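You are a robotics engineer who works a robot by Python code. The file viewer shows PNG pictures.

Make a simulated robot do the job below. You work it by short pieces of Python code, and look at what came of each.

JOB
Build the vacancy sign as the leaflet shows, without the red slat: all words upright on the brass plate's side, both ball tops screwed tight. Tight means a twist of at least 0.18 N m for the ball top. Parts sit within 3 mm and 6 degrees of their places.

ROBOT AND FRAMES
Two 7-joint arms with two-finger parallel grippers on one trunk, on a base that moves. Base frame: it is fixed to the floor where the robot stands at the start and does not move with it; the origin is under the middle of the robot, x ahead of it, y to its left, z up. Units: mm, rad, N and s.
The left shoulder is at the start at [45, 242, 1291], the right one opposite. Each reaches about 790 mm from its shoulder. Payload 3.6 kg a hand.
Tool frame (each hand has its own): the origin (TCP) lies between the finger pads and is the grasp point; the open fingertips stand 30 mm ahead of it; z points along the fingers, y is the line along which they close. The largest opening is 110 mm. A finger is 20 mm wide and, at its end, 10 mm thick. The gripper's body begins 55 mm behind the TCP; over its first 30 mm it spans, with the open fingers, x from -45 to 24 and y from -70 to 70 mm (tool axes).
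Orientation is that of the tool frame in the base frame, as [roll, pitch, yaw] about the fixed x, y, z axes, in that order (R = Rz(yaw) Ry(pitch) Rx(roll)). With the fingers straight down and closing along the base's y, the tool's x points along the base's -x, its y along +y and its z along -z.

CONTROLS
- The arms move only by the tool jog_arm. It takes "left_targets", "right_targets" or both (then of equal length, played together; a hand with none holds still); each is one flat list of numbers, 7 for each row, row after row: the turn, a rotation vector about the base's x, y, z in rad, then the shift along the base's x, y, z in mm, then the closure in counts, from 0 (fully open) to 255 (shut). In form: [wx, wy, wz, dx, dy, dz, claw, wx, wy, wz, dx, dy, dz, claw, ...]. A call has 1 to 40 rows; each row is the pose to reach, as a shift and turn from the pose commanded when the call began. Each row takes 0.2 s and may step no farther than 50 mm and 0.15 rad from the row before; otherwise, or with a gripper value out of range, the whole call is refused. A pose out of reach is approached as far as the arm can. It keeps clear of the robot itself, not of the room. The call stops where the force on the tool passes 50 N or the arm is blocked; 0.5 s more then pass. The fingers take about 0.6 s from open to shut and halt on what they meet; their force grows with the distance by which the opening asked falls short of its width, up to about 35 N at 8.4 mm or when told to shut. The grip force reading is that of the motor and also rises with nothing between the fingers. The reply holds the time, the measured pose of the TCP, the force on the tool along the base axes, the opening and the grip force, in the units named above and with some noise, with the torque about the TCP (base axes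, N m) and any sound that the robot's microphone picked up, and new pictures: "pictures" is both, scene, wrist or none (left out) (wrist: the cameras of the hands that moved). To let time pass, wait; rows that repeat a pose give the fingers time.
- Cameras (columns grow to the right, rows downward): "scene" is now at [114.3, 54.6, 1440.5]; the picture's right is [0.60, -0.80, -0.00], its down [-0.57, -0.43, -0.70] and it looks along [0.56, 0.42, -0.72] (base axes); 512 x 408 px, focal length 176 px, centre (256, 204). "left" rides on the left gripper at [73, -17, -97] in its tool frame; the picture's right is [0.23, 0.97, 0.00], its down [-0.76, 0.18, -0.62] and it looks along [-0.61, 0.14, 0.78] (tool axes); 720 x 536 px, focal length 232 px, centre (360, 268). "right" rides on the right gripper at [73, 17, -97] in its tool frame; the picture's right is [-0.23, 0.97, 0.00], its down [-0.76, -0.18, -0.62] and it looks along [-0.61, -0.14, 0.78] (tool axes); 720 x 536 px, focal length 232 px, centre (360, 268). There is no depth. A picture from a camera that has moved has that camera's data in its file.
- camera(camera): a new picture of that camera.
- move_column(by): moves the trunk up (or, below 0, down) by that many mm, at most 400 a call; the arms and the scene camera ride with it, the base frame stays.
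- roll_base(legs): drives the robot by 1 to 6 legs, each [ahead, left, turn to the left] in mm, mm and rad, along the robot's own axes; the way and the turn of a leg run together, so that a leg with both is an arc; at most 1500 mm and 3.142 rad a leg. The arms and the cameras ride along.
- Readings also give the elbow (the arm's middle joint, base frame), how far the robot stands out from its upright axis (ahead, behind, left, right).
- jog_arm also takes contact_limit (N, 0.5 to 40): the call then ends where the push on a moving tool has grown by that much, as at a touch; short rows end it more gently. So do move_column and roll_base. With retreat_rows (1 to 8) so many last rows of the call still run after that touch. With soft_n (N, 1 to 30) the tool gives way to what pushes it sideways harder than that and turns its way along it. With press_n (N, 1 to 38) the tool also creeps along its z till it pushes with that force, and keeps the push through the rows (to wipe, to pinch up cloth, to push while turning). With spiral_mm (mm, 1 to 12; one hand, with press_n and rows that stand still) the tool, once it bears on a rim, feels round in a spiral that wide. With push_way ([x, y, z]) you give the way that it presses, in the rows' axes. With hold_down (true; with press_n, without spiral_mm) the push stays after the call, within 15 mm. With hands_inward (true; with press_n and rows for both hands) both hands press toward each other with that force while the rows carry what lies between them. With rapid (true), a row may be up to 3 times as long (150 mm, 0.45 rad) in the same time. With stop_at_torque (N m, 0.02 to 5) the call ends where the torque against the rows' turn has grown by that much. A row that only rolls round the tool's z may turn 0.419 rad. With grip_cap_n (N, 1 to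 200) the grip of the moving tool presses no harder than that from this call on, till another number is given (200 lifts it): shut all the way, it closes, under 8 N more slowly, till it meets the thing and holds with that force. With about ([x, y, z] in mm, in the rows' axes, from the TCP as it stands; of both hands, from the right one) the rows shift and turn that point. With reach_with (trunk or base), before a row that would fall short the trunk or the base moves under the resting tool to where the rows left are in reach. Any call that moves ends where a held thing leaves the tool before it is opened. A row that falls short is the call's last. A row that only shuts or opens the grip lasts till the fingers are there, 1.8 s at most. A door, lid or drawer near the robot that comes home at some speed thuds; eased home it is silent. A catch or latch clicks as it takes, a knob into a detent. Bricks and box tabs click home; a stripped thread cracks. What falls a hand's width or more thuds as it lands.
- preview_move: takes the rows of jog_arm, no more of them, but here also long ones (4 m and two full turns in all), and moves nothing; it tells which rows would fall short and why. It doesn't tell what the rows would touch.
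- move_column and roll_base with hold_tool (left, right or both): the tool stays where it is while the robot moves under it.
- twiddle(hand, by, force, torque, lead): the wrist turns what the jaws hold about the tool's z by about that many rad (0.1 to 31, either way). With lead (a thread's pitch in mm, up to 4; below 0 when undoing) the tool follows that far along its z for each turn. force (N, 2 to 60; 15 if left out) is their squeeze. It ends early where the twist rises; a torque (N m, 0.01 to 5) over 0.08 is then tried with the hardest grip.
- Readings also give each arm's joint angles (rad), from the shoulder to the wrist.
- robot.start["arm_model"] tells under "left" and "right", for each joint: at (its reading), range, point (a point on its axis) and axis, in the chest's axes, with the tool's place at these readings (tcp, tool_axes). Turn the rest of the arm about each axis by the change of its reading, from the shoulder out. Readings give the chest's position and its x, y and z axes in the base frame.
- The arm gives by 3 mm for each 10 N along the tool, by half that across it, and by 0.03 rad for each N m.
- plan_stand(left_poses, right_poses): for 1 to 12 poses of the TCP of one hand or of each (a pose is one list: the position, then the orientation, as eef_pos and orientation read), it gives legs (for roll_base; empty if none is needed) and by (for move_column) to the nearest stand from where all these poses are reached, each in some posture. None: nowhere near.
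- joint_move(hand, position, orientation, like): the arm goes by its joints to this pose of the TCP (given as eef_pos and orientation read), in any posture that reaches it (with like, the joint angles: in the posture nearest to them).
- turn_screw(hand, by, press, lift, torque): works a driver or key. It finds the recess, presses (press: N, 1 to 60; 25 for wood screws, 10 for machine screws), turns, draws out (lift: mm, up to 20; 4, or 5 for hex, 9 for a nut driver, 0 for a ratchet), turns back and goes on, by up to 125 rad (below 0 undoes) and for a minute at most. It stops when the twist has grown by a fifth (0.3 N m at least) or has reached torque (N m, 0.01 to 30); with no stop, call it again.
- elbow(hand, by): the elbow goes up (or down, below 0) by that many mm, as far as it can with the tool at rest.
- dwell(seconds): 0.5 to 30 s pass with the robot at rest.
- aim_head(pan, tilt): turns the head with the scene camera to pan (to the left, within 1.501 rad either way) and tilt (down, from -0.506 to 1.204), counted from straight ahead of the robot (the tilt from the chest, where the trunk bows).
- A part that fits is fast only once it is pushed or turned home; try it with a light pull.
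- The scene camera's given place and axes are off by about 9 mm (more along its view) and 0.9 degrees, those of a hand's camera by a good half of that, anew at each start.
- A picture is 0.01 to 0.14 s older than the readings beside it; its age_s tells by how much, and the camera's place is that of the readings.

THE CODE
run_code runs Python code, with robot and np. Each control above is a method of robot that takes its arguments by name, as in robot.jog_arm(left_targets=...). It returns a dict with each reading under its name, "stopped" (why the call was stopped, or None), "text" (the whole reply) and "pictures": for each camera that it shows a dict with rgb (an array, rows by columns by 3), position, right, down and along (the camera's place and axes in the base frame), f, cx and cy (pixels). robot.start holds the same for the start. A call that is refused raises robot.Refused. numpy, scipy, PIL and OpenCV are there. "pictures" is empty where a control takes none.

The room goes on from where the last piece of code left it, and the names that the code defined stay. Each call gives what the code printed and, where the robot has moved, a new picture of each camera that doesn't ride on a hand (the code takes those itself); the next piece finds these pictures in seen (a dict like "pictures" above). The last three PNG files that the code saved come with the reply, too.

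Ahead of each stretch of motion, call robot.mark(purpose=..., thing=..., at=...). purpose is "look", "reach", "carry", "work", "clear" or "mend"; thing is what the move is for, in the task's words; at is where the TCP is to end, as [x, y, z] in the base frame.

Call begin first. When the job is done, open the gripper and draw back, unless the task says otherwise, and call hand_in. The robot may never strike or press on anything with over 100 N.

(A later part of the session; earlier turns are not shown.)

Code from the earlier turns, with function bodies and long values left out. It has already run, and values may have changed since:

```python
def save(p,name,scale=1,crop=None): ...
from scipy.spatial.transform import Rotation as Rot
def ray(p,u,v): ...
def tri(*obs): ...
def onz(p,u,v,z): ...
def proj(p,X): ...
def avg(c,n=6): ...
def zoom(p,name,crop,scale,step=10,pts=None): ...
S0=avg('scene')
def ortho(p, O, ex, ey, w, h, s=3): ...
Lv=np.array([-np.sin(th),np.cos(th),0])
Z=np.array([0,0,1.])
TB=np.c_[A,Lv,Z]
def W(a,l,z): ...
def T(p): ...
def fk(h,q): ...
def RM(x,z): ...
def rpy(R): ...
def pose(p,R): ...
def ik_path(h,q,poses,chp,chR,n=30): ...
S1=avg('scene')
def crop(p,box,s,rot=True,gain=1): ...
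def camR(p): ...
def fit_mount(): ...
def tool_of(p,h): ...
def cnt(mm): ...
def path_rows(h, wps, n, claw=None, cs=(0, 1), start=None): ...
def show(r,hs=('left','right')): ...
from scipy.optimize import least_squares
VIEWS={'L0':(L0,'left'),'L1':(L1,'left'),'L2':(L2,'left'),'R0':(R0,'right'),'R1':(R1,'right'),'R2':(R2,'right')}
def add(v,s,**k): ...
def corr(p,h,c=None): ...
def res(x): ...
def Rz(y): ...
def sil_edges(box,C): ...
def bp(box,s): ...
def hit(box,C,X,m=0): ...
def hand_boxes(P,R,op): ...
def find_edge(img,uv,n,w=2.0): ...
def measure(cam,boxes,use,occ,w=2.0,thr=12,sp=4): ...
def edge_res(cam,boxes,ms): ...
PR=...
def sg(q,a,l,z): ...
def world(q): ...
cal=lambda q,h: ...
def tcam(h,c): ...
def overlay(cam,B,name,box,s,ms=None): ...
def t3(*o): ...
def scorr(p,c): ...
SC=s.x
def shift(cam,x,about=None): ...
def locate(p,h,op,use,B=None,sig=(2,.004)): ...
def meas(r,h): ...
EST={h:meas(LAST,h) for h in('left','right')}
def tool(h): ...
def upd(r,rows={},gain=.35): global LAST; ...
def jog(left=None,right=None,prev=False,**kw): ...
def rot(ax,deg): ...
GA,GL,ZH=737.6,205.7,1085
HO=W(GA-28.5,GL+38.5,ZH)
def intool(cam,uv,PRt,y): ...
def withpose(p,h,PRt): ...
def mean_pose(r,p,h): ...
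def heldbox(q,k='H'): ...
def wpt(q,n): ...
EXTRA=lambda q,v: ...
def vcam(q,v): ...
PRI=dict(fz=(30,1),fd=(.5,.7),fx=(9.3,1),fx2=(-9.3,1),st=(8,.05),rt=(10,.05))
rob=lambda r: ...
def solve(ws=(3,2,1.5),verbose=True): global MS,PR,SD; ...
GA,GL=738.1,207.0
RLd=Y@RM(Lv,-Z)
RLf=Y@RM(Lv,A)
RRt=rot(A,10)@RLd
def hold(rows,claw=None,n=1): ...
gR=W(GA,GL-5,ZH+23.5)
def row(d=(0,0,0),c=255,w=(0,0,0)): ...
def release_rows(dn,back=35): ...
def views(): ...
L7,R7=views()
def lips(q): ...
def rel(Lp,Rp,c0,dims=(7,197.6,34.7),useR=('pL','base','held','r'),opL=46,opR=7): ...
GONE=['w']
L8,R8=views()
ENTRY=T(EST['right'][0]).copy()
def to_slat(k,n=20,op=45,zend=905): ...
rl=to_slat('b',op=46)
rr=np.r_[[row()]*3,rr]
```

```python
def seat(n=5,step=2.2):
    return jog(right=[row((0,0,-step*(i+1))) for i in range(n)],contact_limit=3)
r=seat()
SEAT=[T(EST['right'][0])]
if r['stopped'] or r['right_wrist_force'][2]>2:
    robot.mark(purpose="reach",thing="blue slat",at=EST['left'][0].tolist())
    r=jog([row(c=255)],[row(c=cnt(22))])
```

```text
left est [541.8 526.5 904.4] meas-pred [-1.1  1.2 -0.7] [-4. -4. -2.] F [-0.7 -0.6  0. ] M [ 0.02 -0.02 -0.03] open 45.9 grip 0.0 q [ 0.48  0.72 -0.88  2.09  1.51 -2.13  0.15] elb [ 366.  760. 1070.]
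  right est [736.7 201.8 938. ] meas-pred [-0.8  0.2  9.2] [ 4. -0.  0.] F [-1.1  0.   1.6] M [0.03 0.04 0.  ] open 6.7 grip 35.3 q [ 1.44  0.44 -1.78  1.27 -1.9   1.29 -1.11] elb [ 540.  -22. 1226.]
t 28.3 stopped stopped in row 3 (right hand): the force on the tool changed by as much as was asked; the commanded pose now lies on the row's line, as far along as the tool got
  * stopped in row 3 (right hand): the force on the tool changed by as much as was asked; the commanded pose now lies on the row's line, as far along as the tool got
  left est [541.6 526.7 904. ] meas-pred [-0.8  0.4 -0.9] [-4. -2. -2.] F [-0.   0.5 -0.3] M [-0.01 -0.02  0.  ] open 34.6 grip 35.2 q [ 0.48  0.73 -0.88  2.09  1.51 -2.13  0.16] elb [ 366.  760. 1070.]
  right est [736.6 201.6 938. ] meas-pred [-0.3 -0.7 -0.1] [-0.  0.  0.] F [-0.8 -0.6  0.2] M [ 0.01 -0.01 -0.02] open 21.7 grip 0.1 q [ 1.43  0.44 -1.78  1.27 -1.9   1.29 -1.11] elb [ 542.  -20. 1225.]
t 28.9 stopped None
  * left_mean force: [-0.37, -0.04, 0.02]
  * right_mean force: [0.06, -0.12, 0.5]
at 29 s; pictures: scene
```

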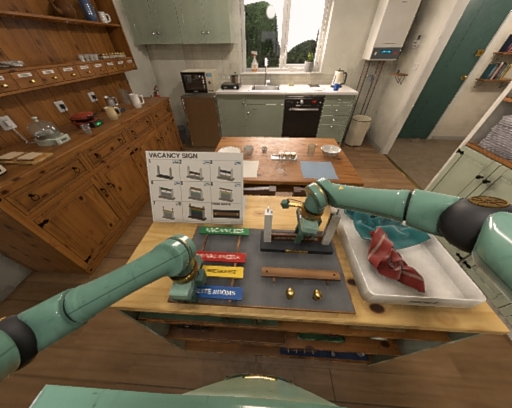

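```python
L10,R10=views()
c=corr(R10,'right')
zoom(c,'r.png',(215,0,420,130),7,10,[sg(PR,s*PR['pw']/2,PR['pin'],z) for s in(-1,1) for z in(892.6,897)])
c=vcam(PR,'L5')
zoom(c,'l.png',(0,280,170,400),8,10,[sg(PR,s*PR['pw']/2,-PR['pin'],z) for s in(-1,1) for z in(892.6,897)])
```

```text
at 29 s; pictures: r.png, l.png
```

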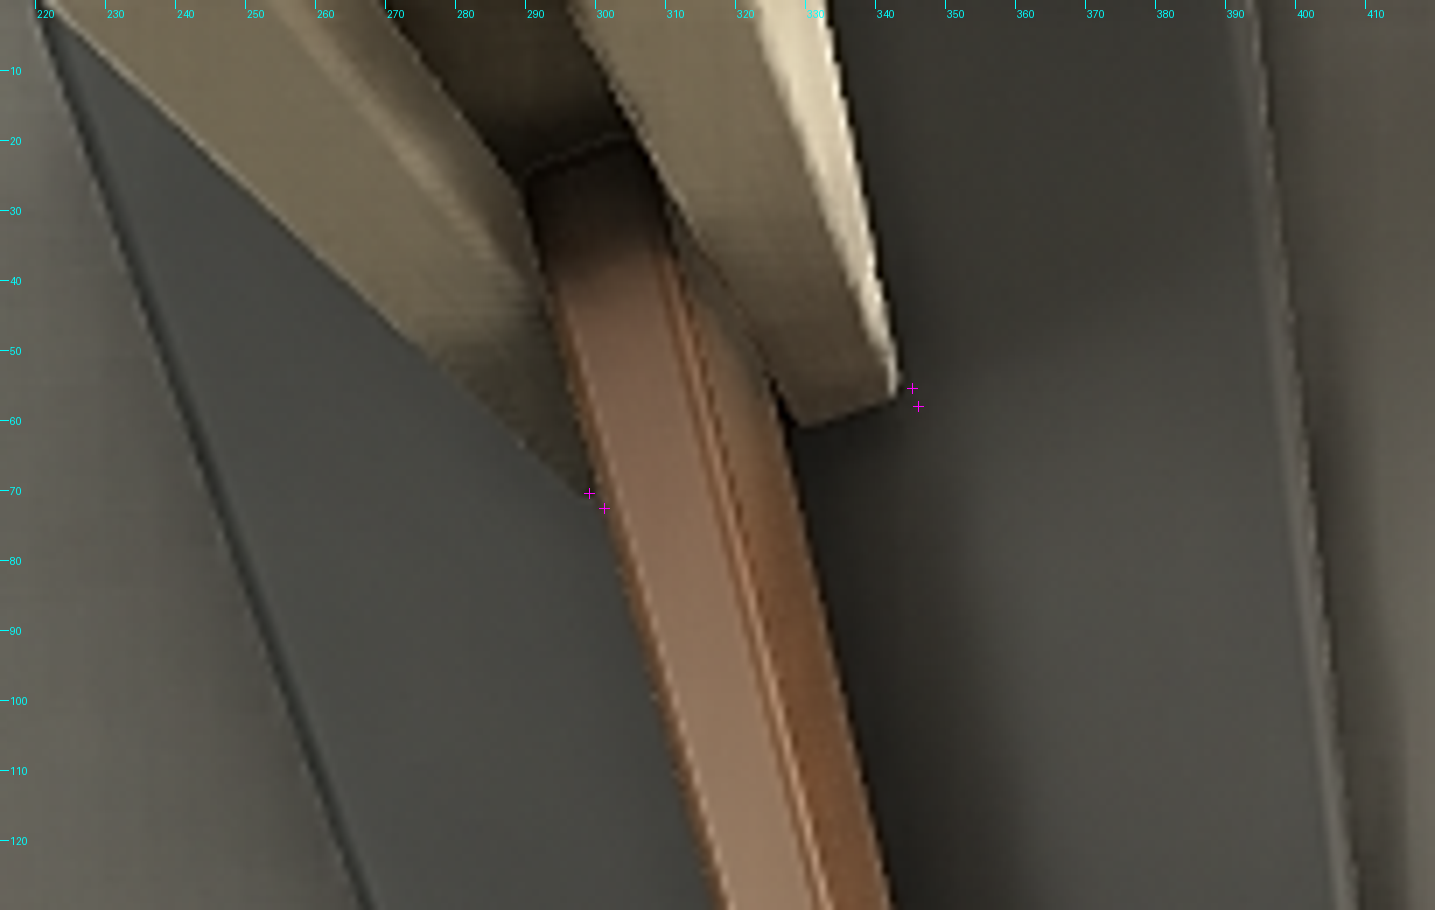

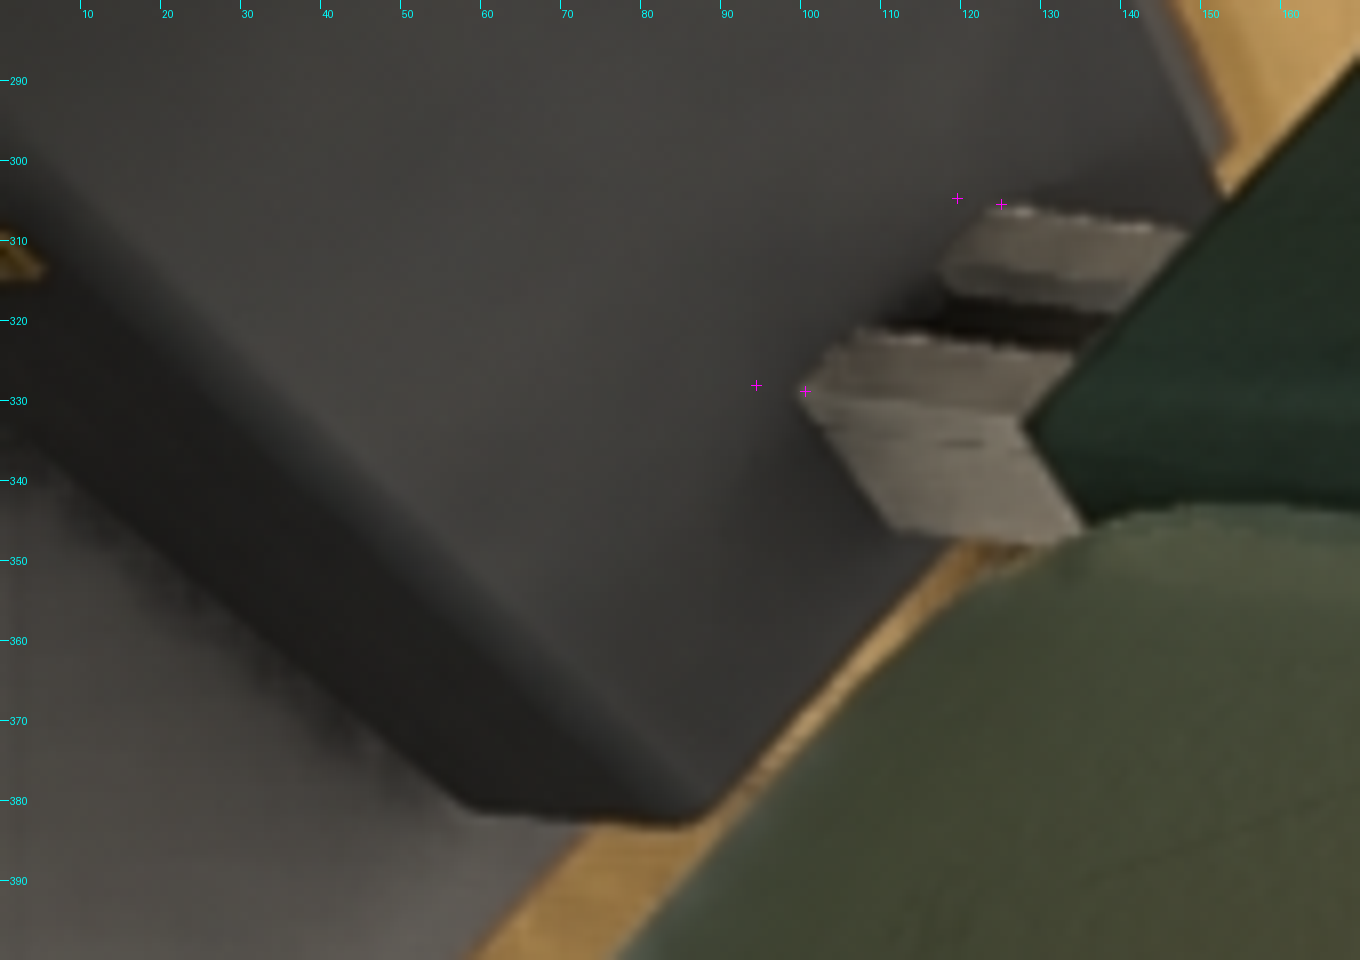

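```python
PR['bz']=896.5;PR['bt']=22
def bring(k,name,first=None):
    global HO
    p=T(EST['left'][0]);zt=p[2]-885.3;xt=p[1]-PR[k+'_l']
    HO=W(GA-zt,GL+xt,ZH)
    wps=(first or [(W(p[0],p[1],945),RLd)])+[(W(min(670,p[0]+70),485,1060),rot(Lv,-55)@RLd),(W(682,305,ZH+3),RLf),(HO,RLf)]
    rl=path_rows('left',wps,22)
    q=T(EST['right'][0])
    rr=hold(path_rows('right',[(W(GA,GL-5,1160),RRt)],9,cnt(26)),None,13)
    if jog(rl,rr,prev=True):
        robot.mark(purpose="carry",thing=name,at=HO.tolist())
        r=jog(rl,rr);GONE.append(k)
        return r
r=bring('b','blue slat')
L11,R11=views()
c,w=rel(L11,R11,(GA,GL,ZH),opL=35,opR=26)
save(L11,'s.png',1.5)
```

```text
every row is in reach
  left est [ 719.5  246.5 1084.8] meas-pred [ 0.3 -0.3 -0.5] [ 5. -2. -3.] F [-0.1  0.1 -1.9] M [0.01 0.04 0.04] open 34.6 grip 35.2 q [ 0.88 -0.02 -1.45  1.54 -0.21 -1.78  0.46] elb [ 478.  533. 1080.]
  right est [ 738.7  201.8 1159.8] meas-pred [ 1.7 -0.4 -0.5] [-3. -3. -1.] F [-0.5  0.1 -0.1] M [-0.03 -0.    0.02] open 24.8 grip 0.0 q [ 1.86  0.5  -1.74  1.41 -1.78  1.69 -1.19] elb [ 533.  -35. 1348.]
t 33.8 stopped None
held [ 738.22  206.07 1083.65] off [ 0.05 -0.94] rot [-1.4 -5.9  0.8] sd [0.28 0.11 0.25] [2.8 4.2 1.9] cams [ 0.5 -0.1 -1.1] [ 1.   0.3 -0.6] [-2.4 -2.8 -0.3]
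at 34 s; pictures: scene, l.png, r.png, s.png
```

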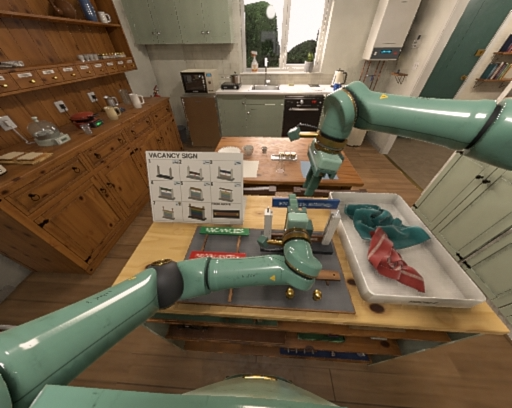

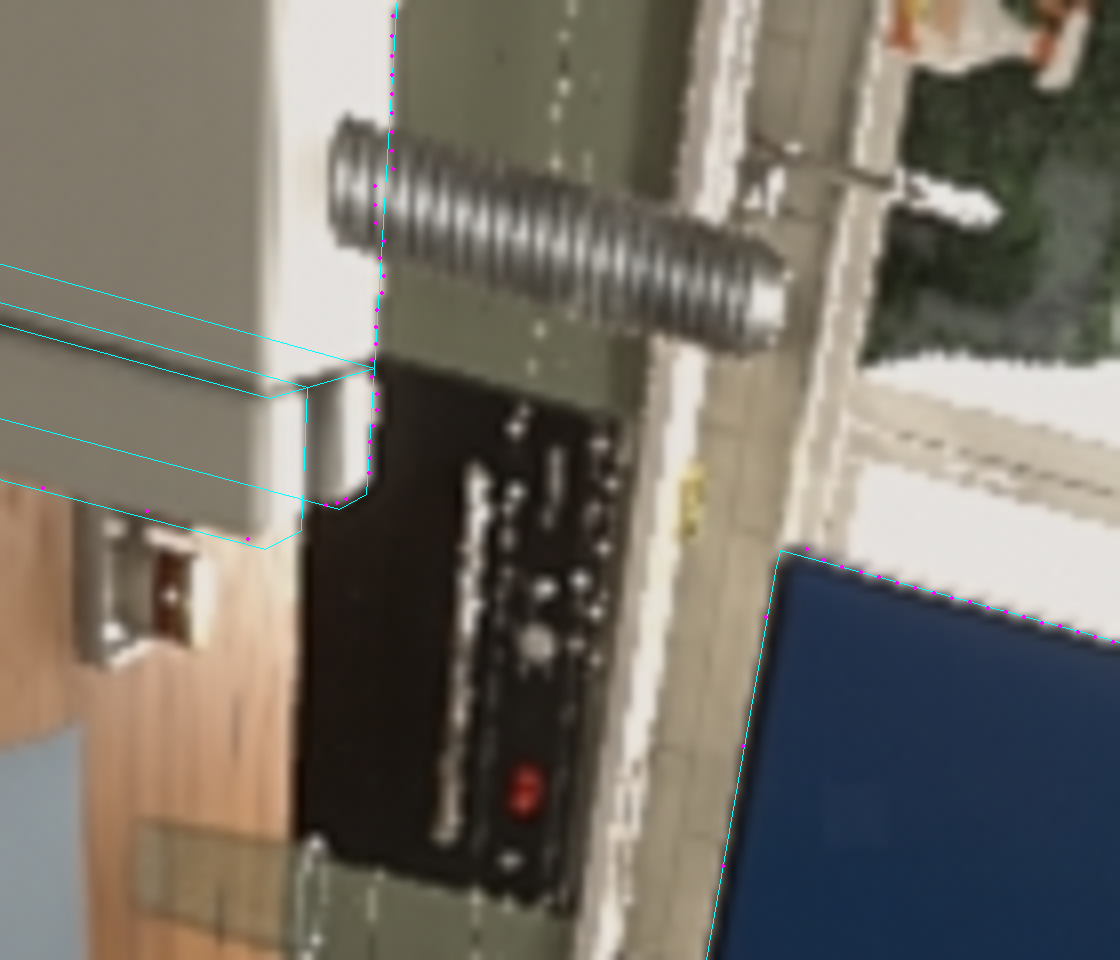

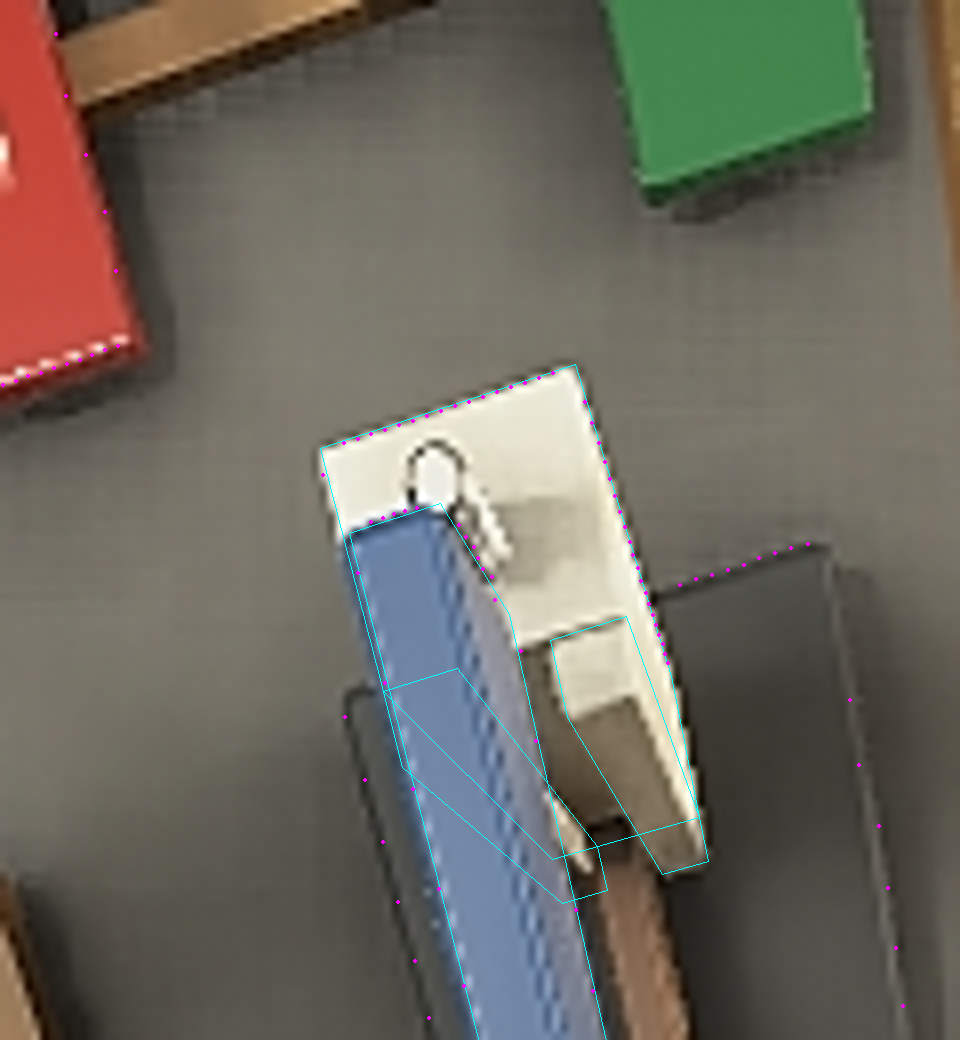

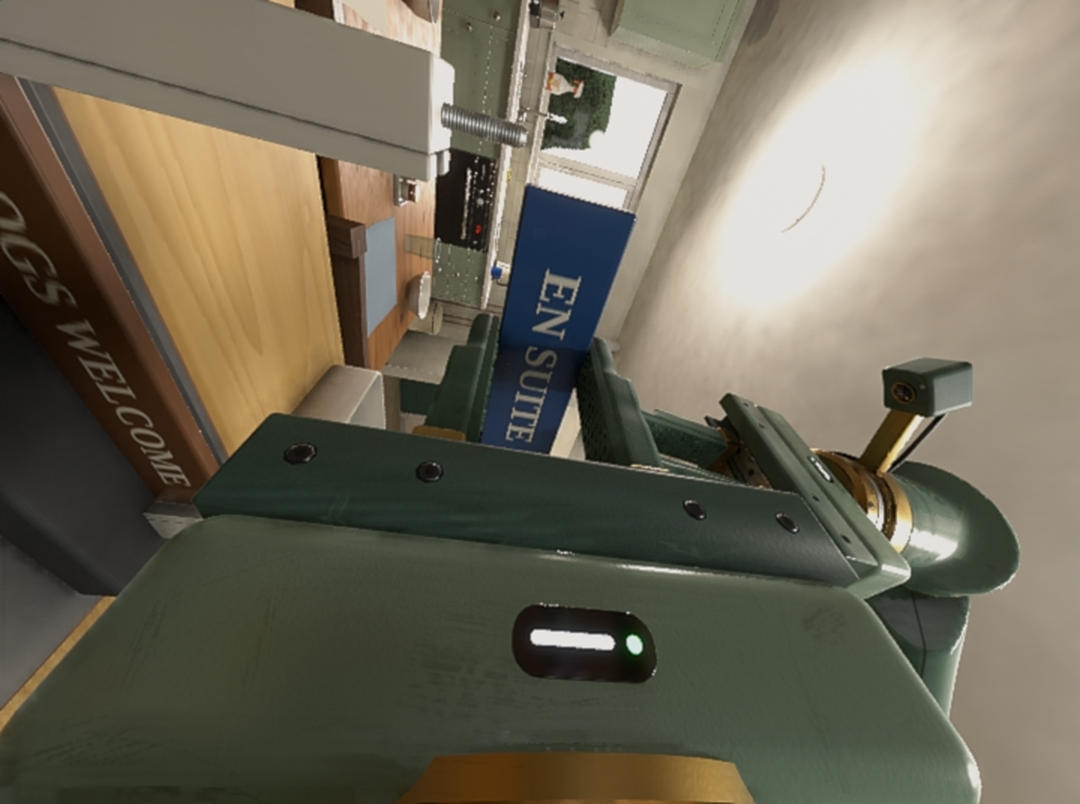

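```python
def take(name,c,dR=(0,0,0)):
    global gR
    gR=W(c[0],c[1]-5,c[2]+23.5)
    robot.mark(purpose="reach",thing=name,at=gR.tolist())
    r=jog(right=hold(path_rows('right',[(gR-W(*dR),RRt)],5,cnt(18),(.3,1)),255))
    assert 5<r['right_opening']<9 and r['right_grasp_force']>25
    dn=(GA-c[0],GL-c[1],1062-c[2])
    robot.mark(purpose="carry",thing=name,at=(gR+W(*dn)).tolist())
    return jog(*release_rows(dn))
r=take('blue slat',c,(.8,.2,-.4))
L12,R12=views()
c,w=rel(L12,R12,(GA,GL,1062))
```

```text
left est [ 719.5  246.5 1084.8] meas-pred [-0.2  0.1 -0.4] [ 2. -1. -5.] F [1.5 0.1 0.4] M [ 0.04  0.04 -0.07] open 34.6 grip 35.0 q [ 0.89 -0.02 -1.45  1.54 -0.2  -1.77  0.46] elb [ 482.  534. 1082.]
  right est [ 738.   200.7 1107.5] meas-pred [ 1.7 -0.4 -0.3] [-4.  2.  2.] F [-1.1  0.4  0.6] M [-0.01  0.04  0.16] open 6.9 grip 34.8 q [ 1.76  0.51 -1.75  1.43 -1.81  1.6  -1.15] elb [ 542.  -41. 1322.]
t 35.6 stopped None
  left est [ 684.6  246.2 1084.8] meas-pred [ 0.3 -0.9 -0.2] [ 2. -0. -5.] F [0.1 0.4 0.1] M [-0.01  0.02 -0.01] open 45.8 grip 0.0 q [ 0.81 -0.02 -1.45  1.64 -0.23 -1.86  0.44] elb [ 466.  534. 1063.]
  right est [ 738.   202.1 1085.7] meas-pred [ 0.3  1.1 -0.2] [-2.  1. -1.] F [-0.5 -0.9  0. ] M [ 0.02 -0.01  0.02] open 6.6 grip 34.6 q [ 1.72  0.5  -1.75  1.43 -1.83  1.55 -1.13] elb [ 542.  -38. 1307.]
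t 38.1 stopped None
held [ 738.81  208.28 1061.07] off [0.64 1.27] rot [ 2.4 -0.8 -2.2] sd [0.26 0.1  0.25] [3.2 3.6 2.3] cams [ 1.2 -0.4 -0.6] [ 0.9  0.9 -0.6] [-5.8 -0.2 -0.8]
at 38 s; pictures: scene, l.png, r.png
```

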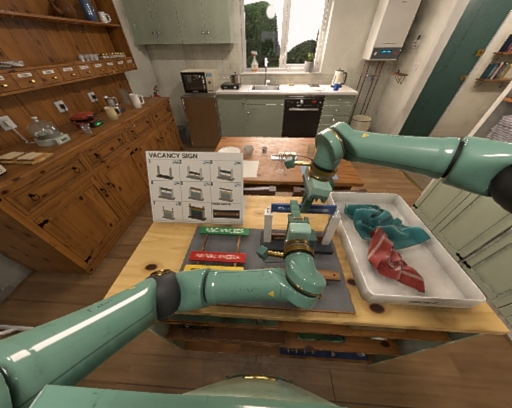

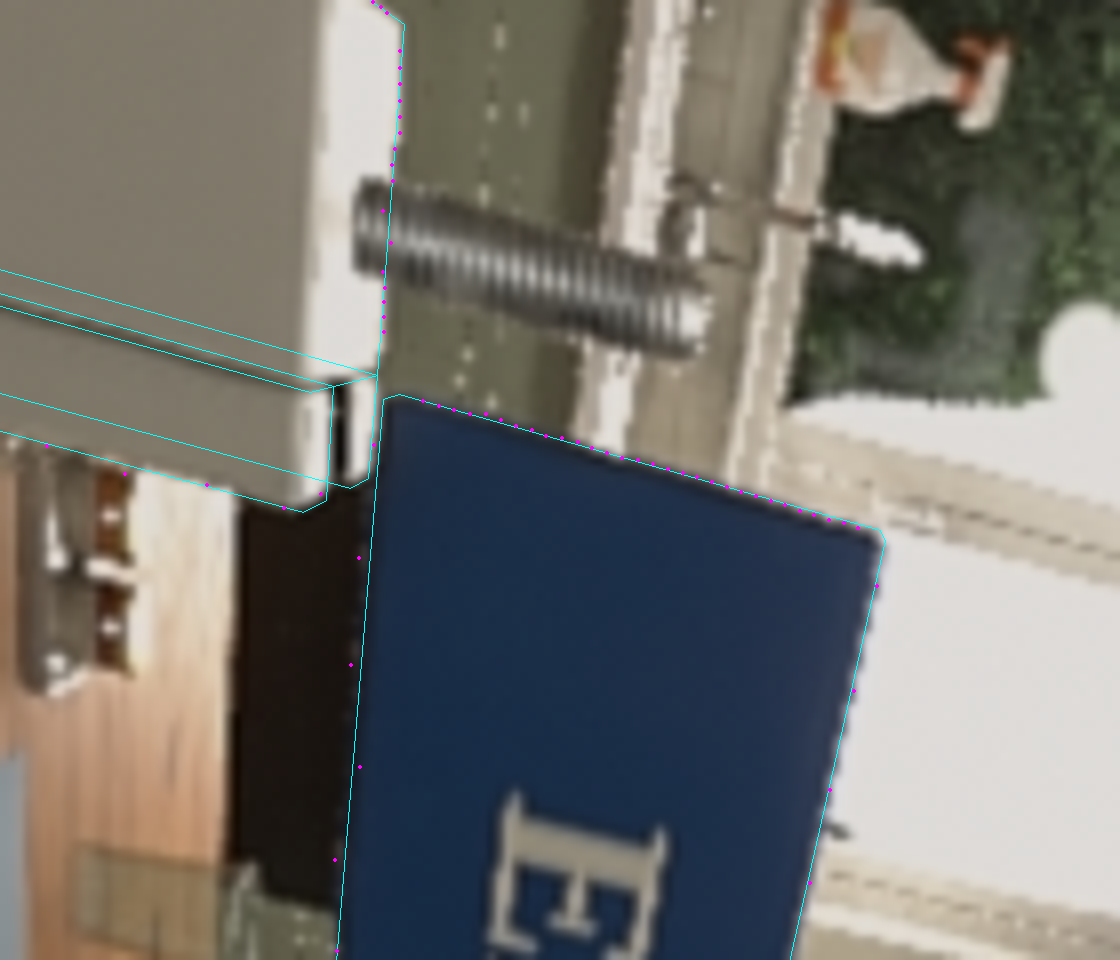

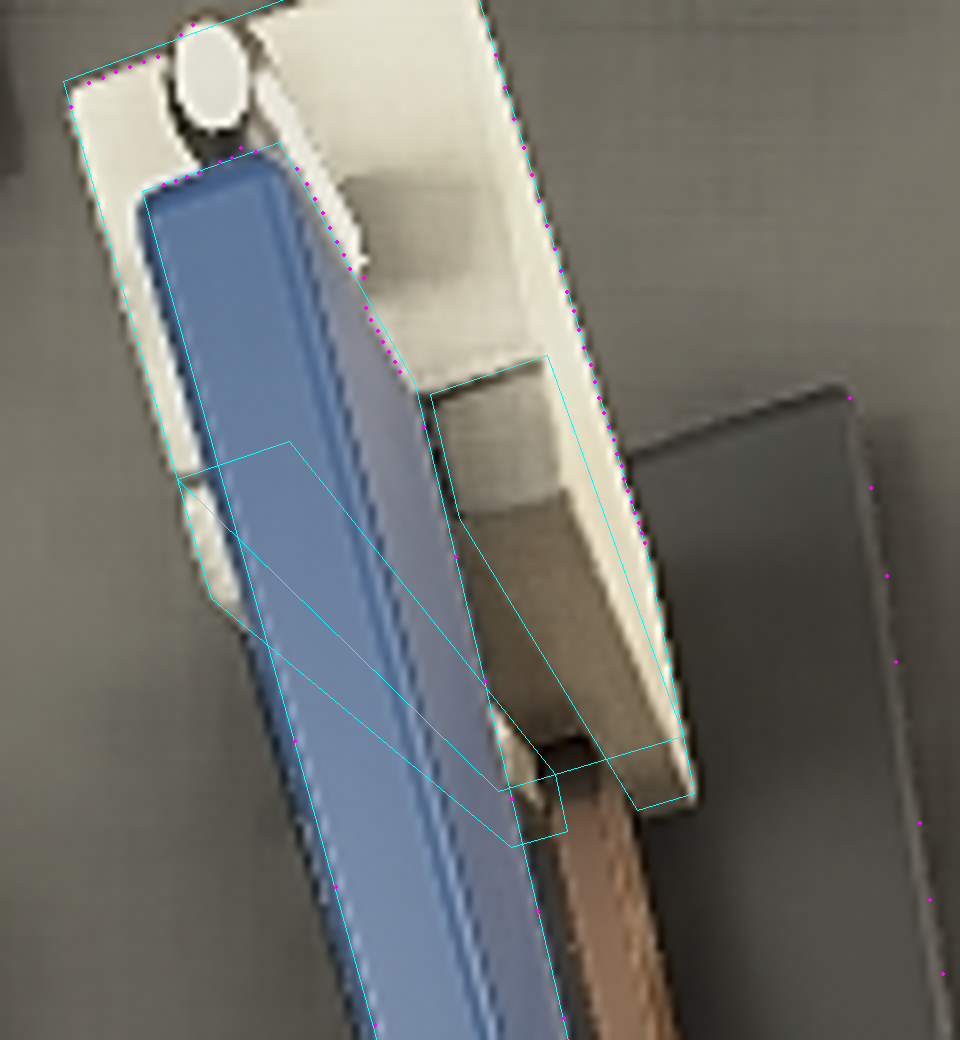

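```python
def enter(name,da,dl,zend):
    robot.mark(purpose="carry",thing=name,at=W(GA,GL-5,zend).tolist())
    return jog(right=[row((da,dl,z)) for z in(-.8,-3,-6,-10,-15)],contact_limit=4)
r=enter('blue slat',-.8,-1.1,973)
C_={v:vcam(PR,v) for v in VIEWS};C_['S1']=scorr(S1,SC);C_['S0']=scorr(S0,SC)
for a,b in [((986,414),(1150,568)),((968,381),(1113,508)),((1031,413),(1251,587)),((996,318),(1183,417)),((946,356),(1069,458)),((1088,340),(1403,484))]:
    print(t3(('L2',a[0]/2,a[1]/2),('L4',b[0]/2,b[1]/2)))
print(t3(('L2',644.5,73),('R1',536.8,260),('L1',283.5,289.5)))
print('V',t3(('R1',703,358),('S1',151.3,157.3)),'BL',t3(('R1',614.5,204.7),('S1',153.3,221.5),('L1',359,268)),'TL',t3(('S0',202,105.5),('S1',145.7,150.8)))
```

```text
left est [ 684.6  246.2 1084.8] meas-pred [ 0.2 -0.6  0.1] [ 2. -1. -3.] F [ 0.   0.2 -0.5] M [-0.03  0.02 -0.04] open 45.8 grip 0.1 q [ 0.81 -0.02 -1.45  1.64 -0.23 -1.86  0.44] elb [ 466.  534. 1063.]
  right est [ 737.   201.3 1071.1] meas-pred [-0.7  0.9  0.9] [-2. -2. -1.] F [ 0.6 -1.5 -1.2] M [-0.03 -0.04  0.  ] open 6.6 grip 34.7 q [ 1.7   0.5  -1.76  1.43 -1.84  1.52 -1.11] elb [ 544.  -40. 1301.]
t 39.6 stopped None
(array([855.6, 538.4, 904.5]), [0.0, 0.0])
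(array([847.8, 547.5, 887.8]), [0.1, 0.1])
(array([864.9, 548.1, 920.3]), [0.0, 0.0])
(array([844.4, 577.8, 887.4]), [0.2, 0.2])
(array([840.9, 552.7, 867.8]), [0.2, 0.2])
(array([867.2, 582.3, 921. ]), [0.1, 0.1])
(array([876.6, 649.4, 933.5]), [1.3, 0.6, 1.0])
V (array([ 919.8,  758.3, 1125.1]), [1.2, 1.2]) BL (array([833.8, 822.4, 855.6]), [2.8, 1.5, 1.6]) TL (array([1002.9,  833.8, 1106.5]), [1.7, 1.7])
at 40 s; pictures: scene
```

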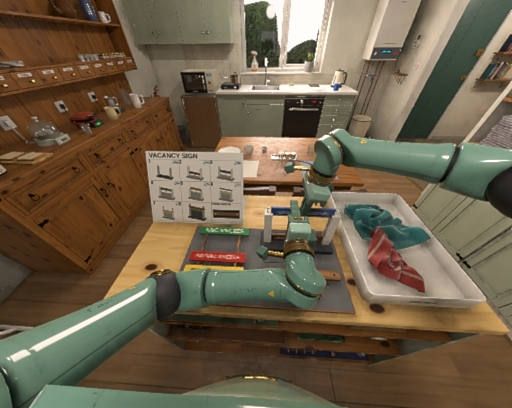

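```python
def lower_and_next(k,zseat,op=46):
    rl=to_slat(k,op=op)
    e=T(EST['right'][0])
    rr=np.r_[[row()]*3,path_rows('right',[(W(e[0],e[1],zseat+3),None)],17)]
    assert jog(rl,rr,prev=True)
    jog(rl,rr)
    r=seat(5,1.8);SEAT.append(T(EST['right'][0]));return r
r=lower_and_next('g',973.5)
L13,R13=views();save(L13,'l.png',1.5);save(R13,'r.png',1.5)
```

```text
every row is in reach
  left est [780.3 525.6 904.2] meas-pred [-1.   0.8 -2.2] [-3.  2. -3.] F [-0.5  0.3 -0.1] M [-0.01  0.01 -0.01] open 45.8 grip 0.0 q [ 0.98  0.23 -0.78  0.9   1.33 -1.89 -0.57] elb [ 508.  618. 1116.]
  right est [737.1 201.2 976.6] meas-pred [ 0.4 -0.1  0.4] [-3.  3. -2.] F [0.1 0.3 0.2] M [-0.02 -0.01  0.01] open 6.6 grip 35.2 q [ 1.51  0.46 -1.79  1.34 -1.89  1.36 -1.09] elb [ 545.  -30. 1250.]
t 44.0 stopped None
  left est [780.3 525.6 904.2] meas-pred [-0.6  0.6 -0.9] [-1. -2. -0.] F [-0.5  0.2 -0.1] M [ 0.    0.   -0.01] open 45.8 grip 0.1 q [ 0.98  0.23 -0.78  0.9   1.33 -1.89 -0.56] elb [ 508.  620. 1117.]
  right est [737.3 202.3 973.8] meas-pred [0.2 1.  6.2] [ 0.  0. -1.] F [-0.4  0.2 -0.6] M [ 0.01 -0.01  0.02] open 6.6 grip 34.4 q [ 1.51  0.46 -1.79  1.33 -1.89  1.35 -1.09] elb [ 543.  -26. 1248.]
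t 45.3 stopped stopped in row 4 (right hand): the force on the tool changed by as much as was asked; the commanded pose now lies on the row's line, as far along as the tool got
  * stopped in row 4 (right hand): the force on the tool changed by as much as was asked; the commanded pose now lies on the row's line, as far along as the tool got
at 45 s; pictures: scene, l.png, r.png
```

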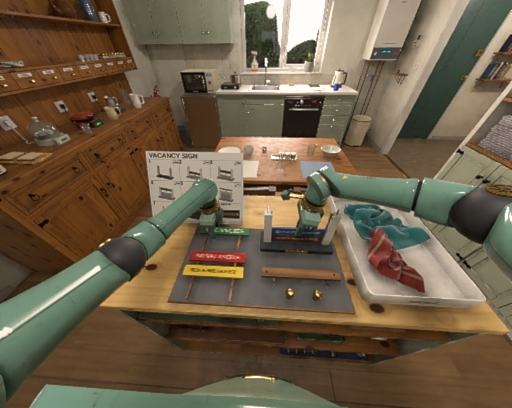

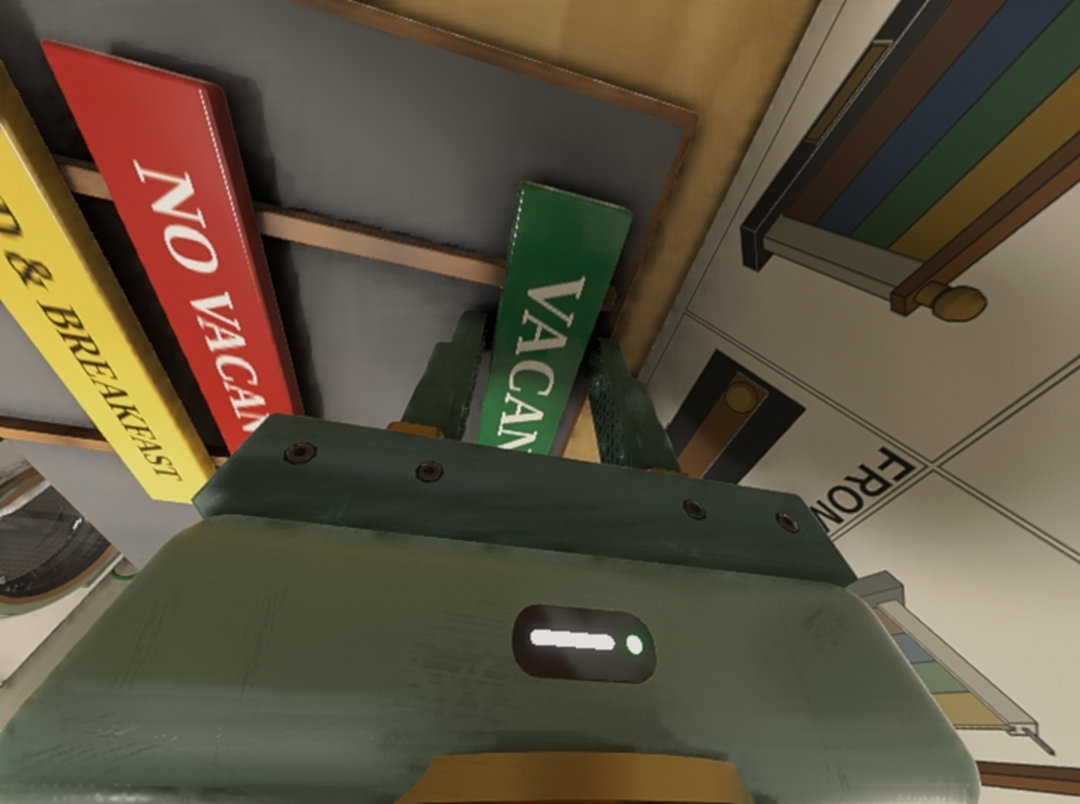

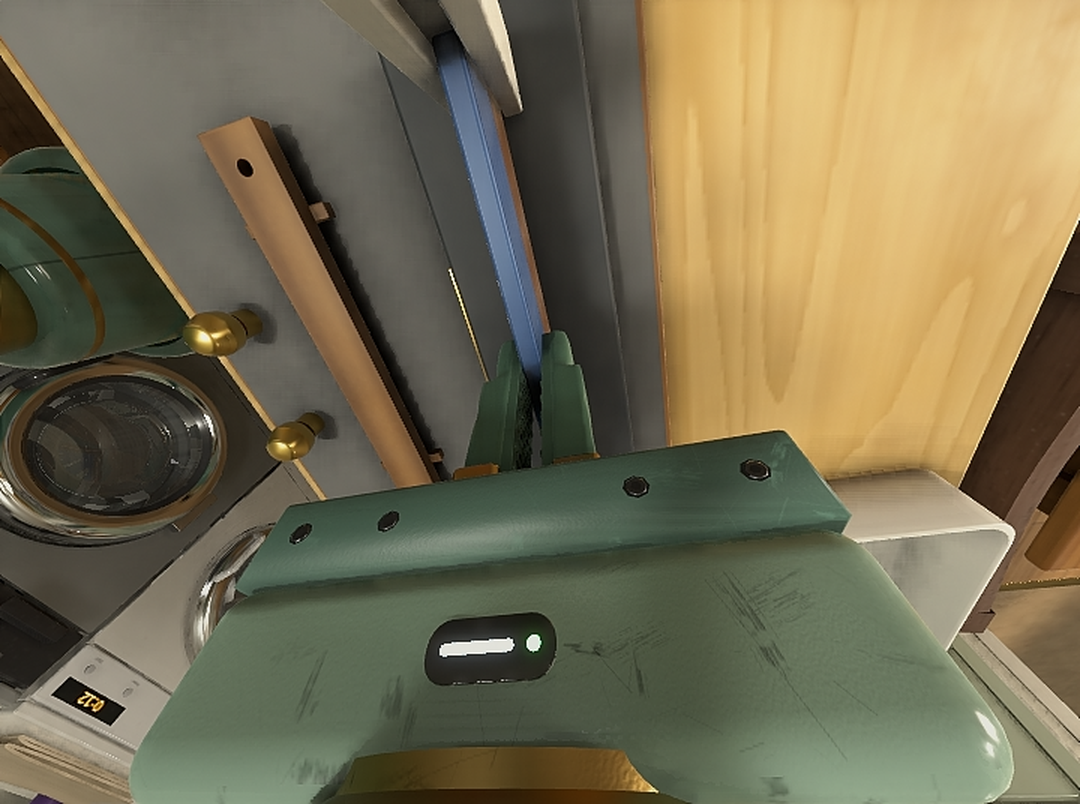

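```python
def swap(name):
    robot.mark(purpose="reach",thing=name,at=EST['left'][0].tolist())
    r=jog([row(c=255)],[row(c=cnt(22))])
    assert 32<r['left_opening']<37
swap('green slat')
r=bring('g','green slat')
L14,R14=views()
c,w=rel(L14,R14,(GA,GL,ZH),opL=35,opR=26)
save(L14,'s.png',1.5)
```

```text
left est [780.5 526.  903.9] meas-pred [ 0.7  1.1 -0.8] [-1. -2.  0.] F [0.  0.8 0. ] M [ 0.02 -0.01 -0.02] open 35.1 grip 35.0 q [ 0.98  0.23 -0.78  0.9   1.33 -1.9  -0.56] elb [ 507.  621. 1119.]
  right est [737.3 202.3 973.8] meas-pred [ 0.2 -0.1 -0.2] [ 0.  0. -0.] F [-0.1  0.9  0.3] M [-0.02  0.    0.01] open 22.0 grip 0.0 q [ 1.51  0.46 -1.79  1.33 -1.89  1.35 -1.09] elb [ 543.  -26. 1248.]
t 46.3 stopped None
  * left_mean force: [-0.11, 0.08, -0.08]
  * right_mean force: [0.28, 0.18, 0.12]
every row is in reach
  left est [ 719.9  246.9 1084.9] meas-pred [ 1.4  0.7 -0.4] [ 3.  1. -4.] F [-0.8  0.4  0.1] M [-0.01  0.01  0.  ] open 35.1 grip 35.1 q [ 0.78 -0.04 -1.33  1.54 -0.36 -1.66  0.33] elb [ 456.  527. 1057.]
  right est [ 737.5  202.  1159.9] meas-pred [-1.8 -0.  -0.2] [ 5.  1. -2.] F [ 0.1  0.6 -0.7] M [-0.04  0.01 -0.01] open 24.8 grip 0.0 q [ 1.86  0.5  -1.73  1.42 -1.78  1.69 -1.19] elb [ 534.  -40. 1349.]
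t 51.1 stopped None
held [ 738.95  206.97 1083.19] off [ 0.78 -0.04] rot [ 1.  -7.5 -0.5] sd [0.28 0.12 0.25] [2.9 4.3 1.9] cams [ 0.9  0.6 -1.5] [-0.6  0.7 -0.2] [ 1.7 -1.8  0.5]
at 51 s; pictures: scene, l.png, r.png, s.png
```

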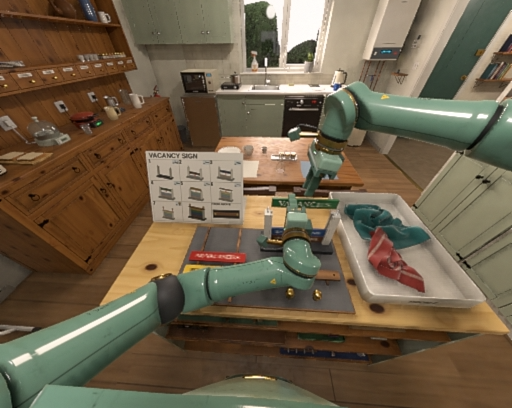

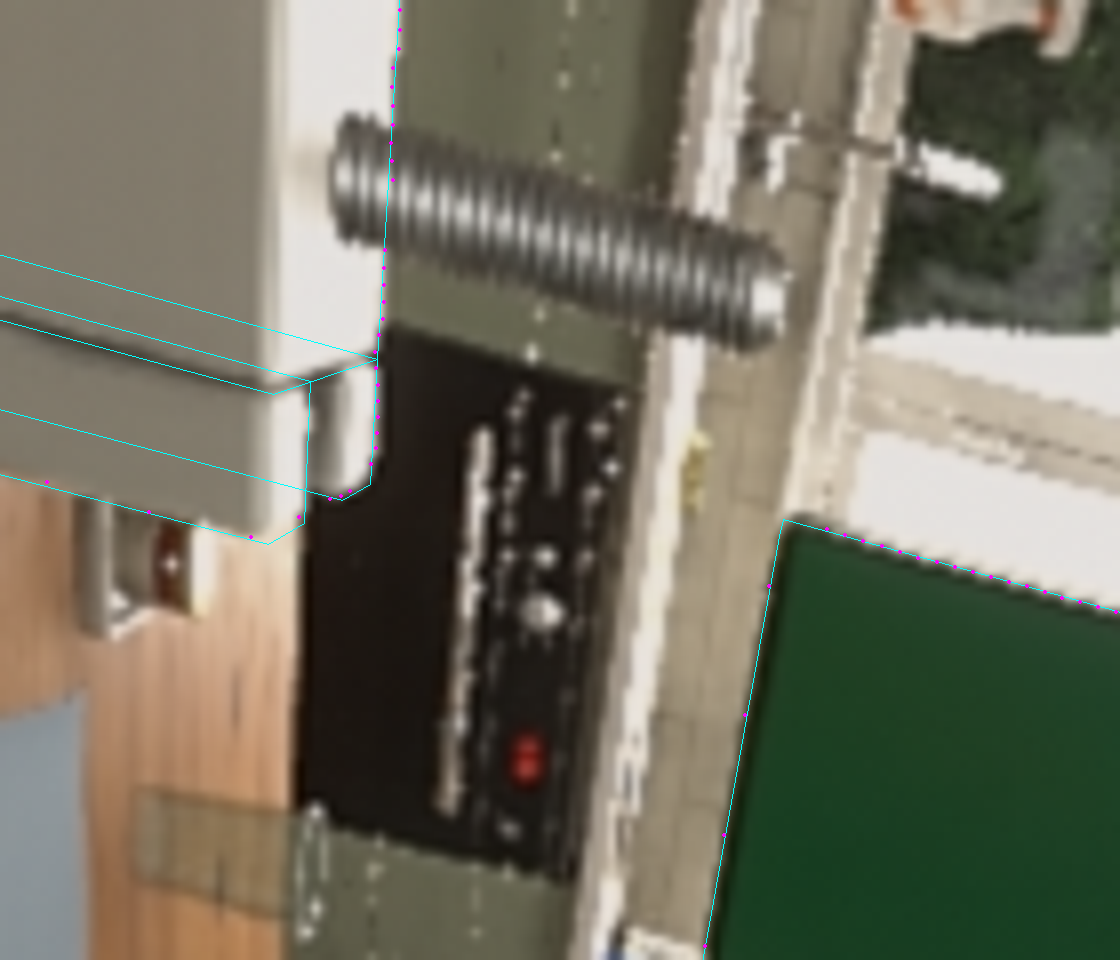

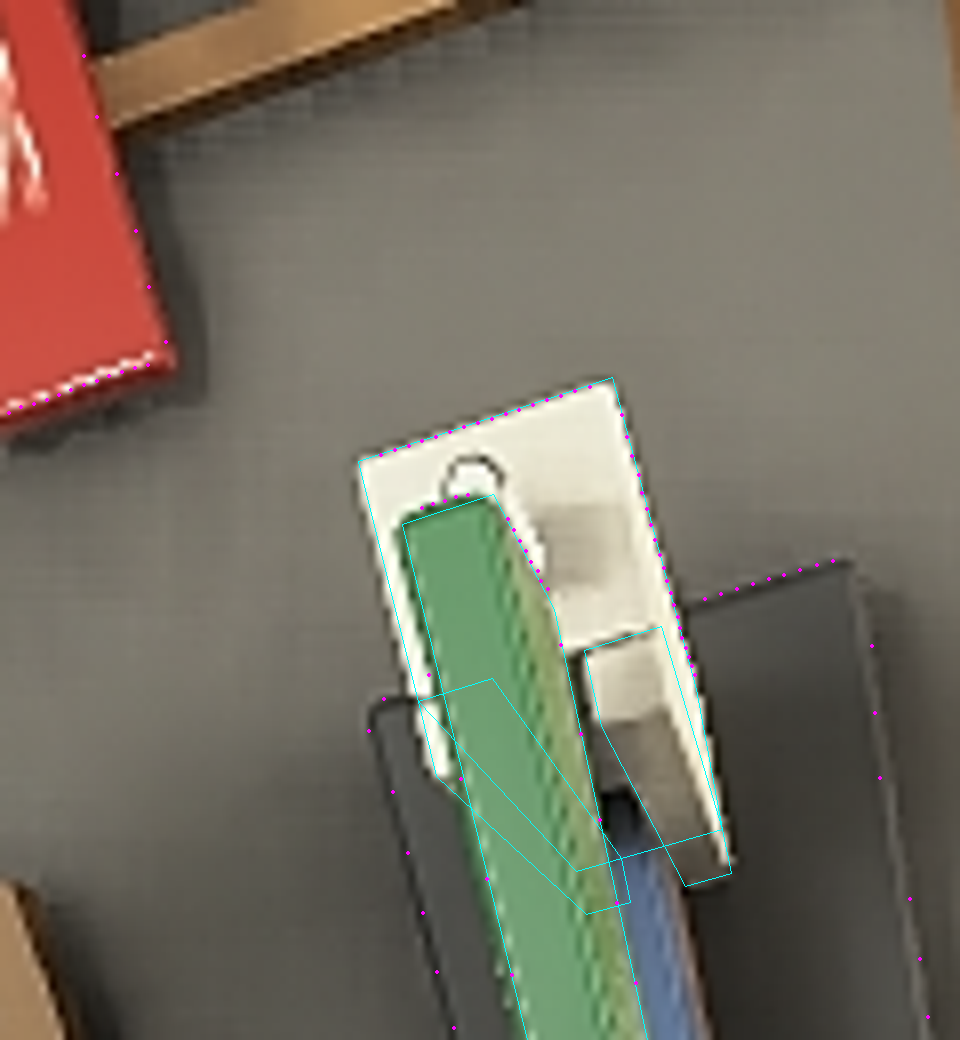

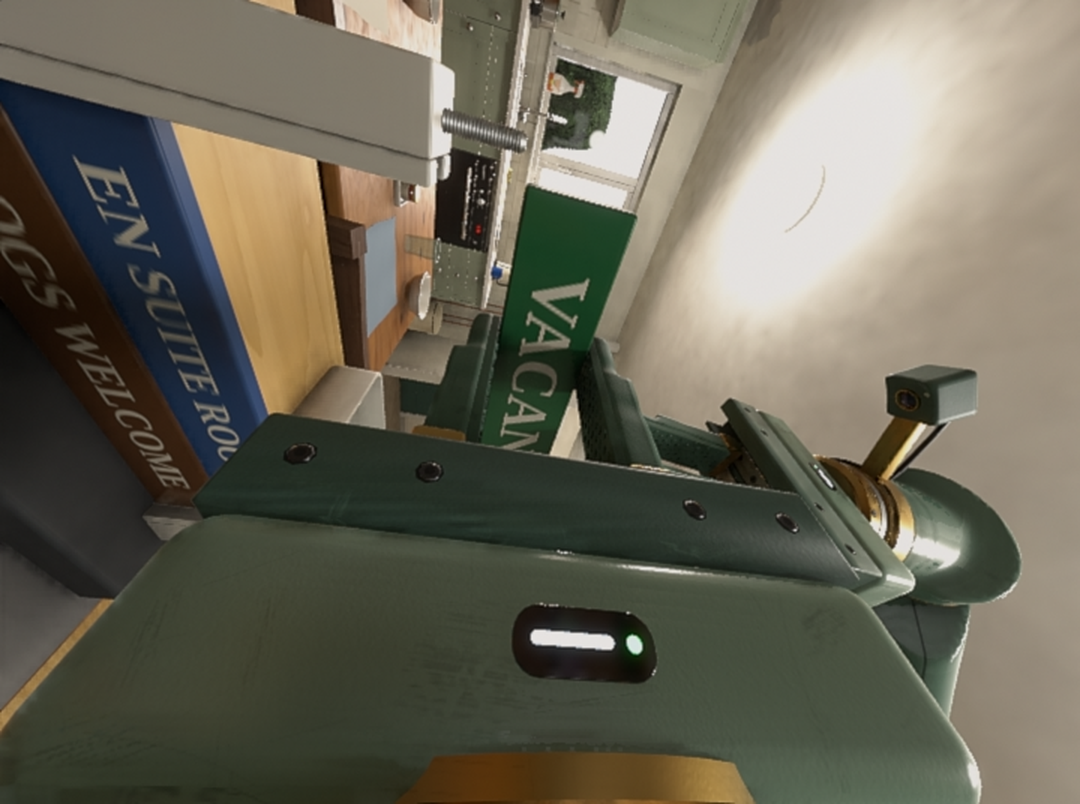

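```python
r=take('green slat',c,(-.2,.4,-.3))
L15,R15=views()
c,w=rel(L15,R15,(GA,GL,1062))
```

```text
left est [ 719.9  246.9 1084.9] meas-pred [ 0.4  0.9 -0.1] [ 2.  0. -3.] F [-0.9 -0.4 -0.3] M [ 0.03 -0.03 -0.03] open 35.1 grip 35.1 q [ 0.78 -0.04 -1.33  1.55 -0.35 -1.66  0.33] elb [ 459.  527. 1060.]
  right est [ 738.8  201.  1106.8] meas-pred [-1.  -1.7 -0.4] [ 4. -4. -0.] F [ 1.2  0.2 -0.1] M [ 0.03 -0.03  0.  ] open 6.9 grip 35.6 q [ 1.76  0.51 -1.75  1.44 -1.81  1.58 -1.14] elb [ 538.  -41. 1321.]
t 53.0 stopped None
  left est [ 685.1  247.5 1084.7] meas-pred [ 0.3  1.8 -0.4] [ 0. -0. -2.] F [-0.3  1.1 -1.1] M [0.03 0.05 0.01] open 45.8 grip 0.1 q [ 0.7  -0.03 -1.34  1.65 -0.39 -1.73  0.31] elb [ 443.  532. 1044.]
  right est [ 738.1  200.9 1085.5] meas-pred [ 0.3 -0.3 -0.5] [ 4. -1.  1.] F [-0.4 -0.2  0. ] M [ 0.01 -0.02 -0.01] open 6.9 grip 35.1 q [ 1.72  0.51 -1.75  1.44 -1.83  1.54 -1.13] elb [ 539.  -41. 1307.]
t 54.9 stopped None
held [ 738.73  207.56 1062.21] off [0.56 0.54] rot [ 5.  -2.1 -3. ] sd [0.27 0.1  0.27] [3.4 3.5 2.3] cams [ 0.8  0.6 -1.9] [ 0.6  0.5 -0.5] [-4.4 -2.6  1.9]
at 55 s; pictures: scene, l.png, r.png
```

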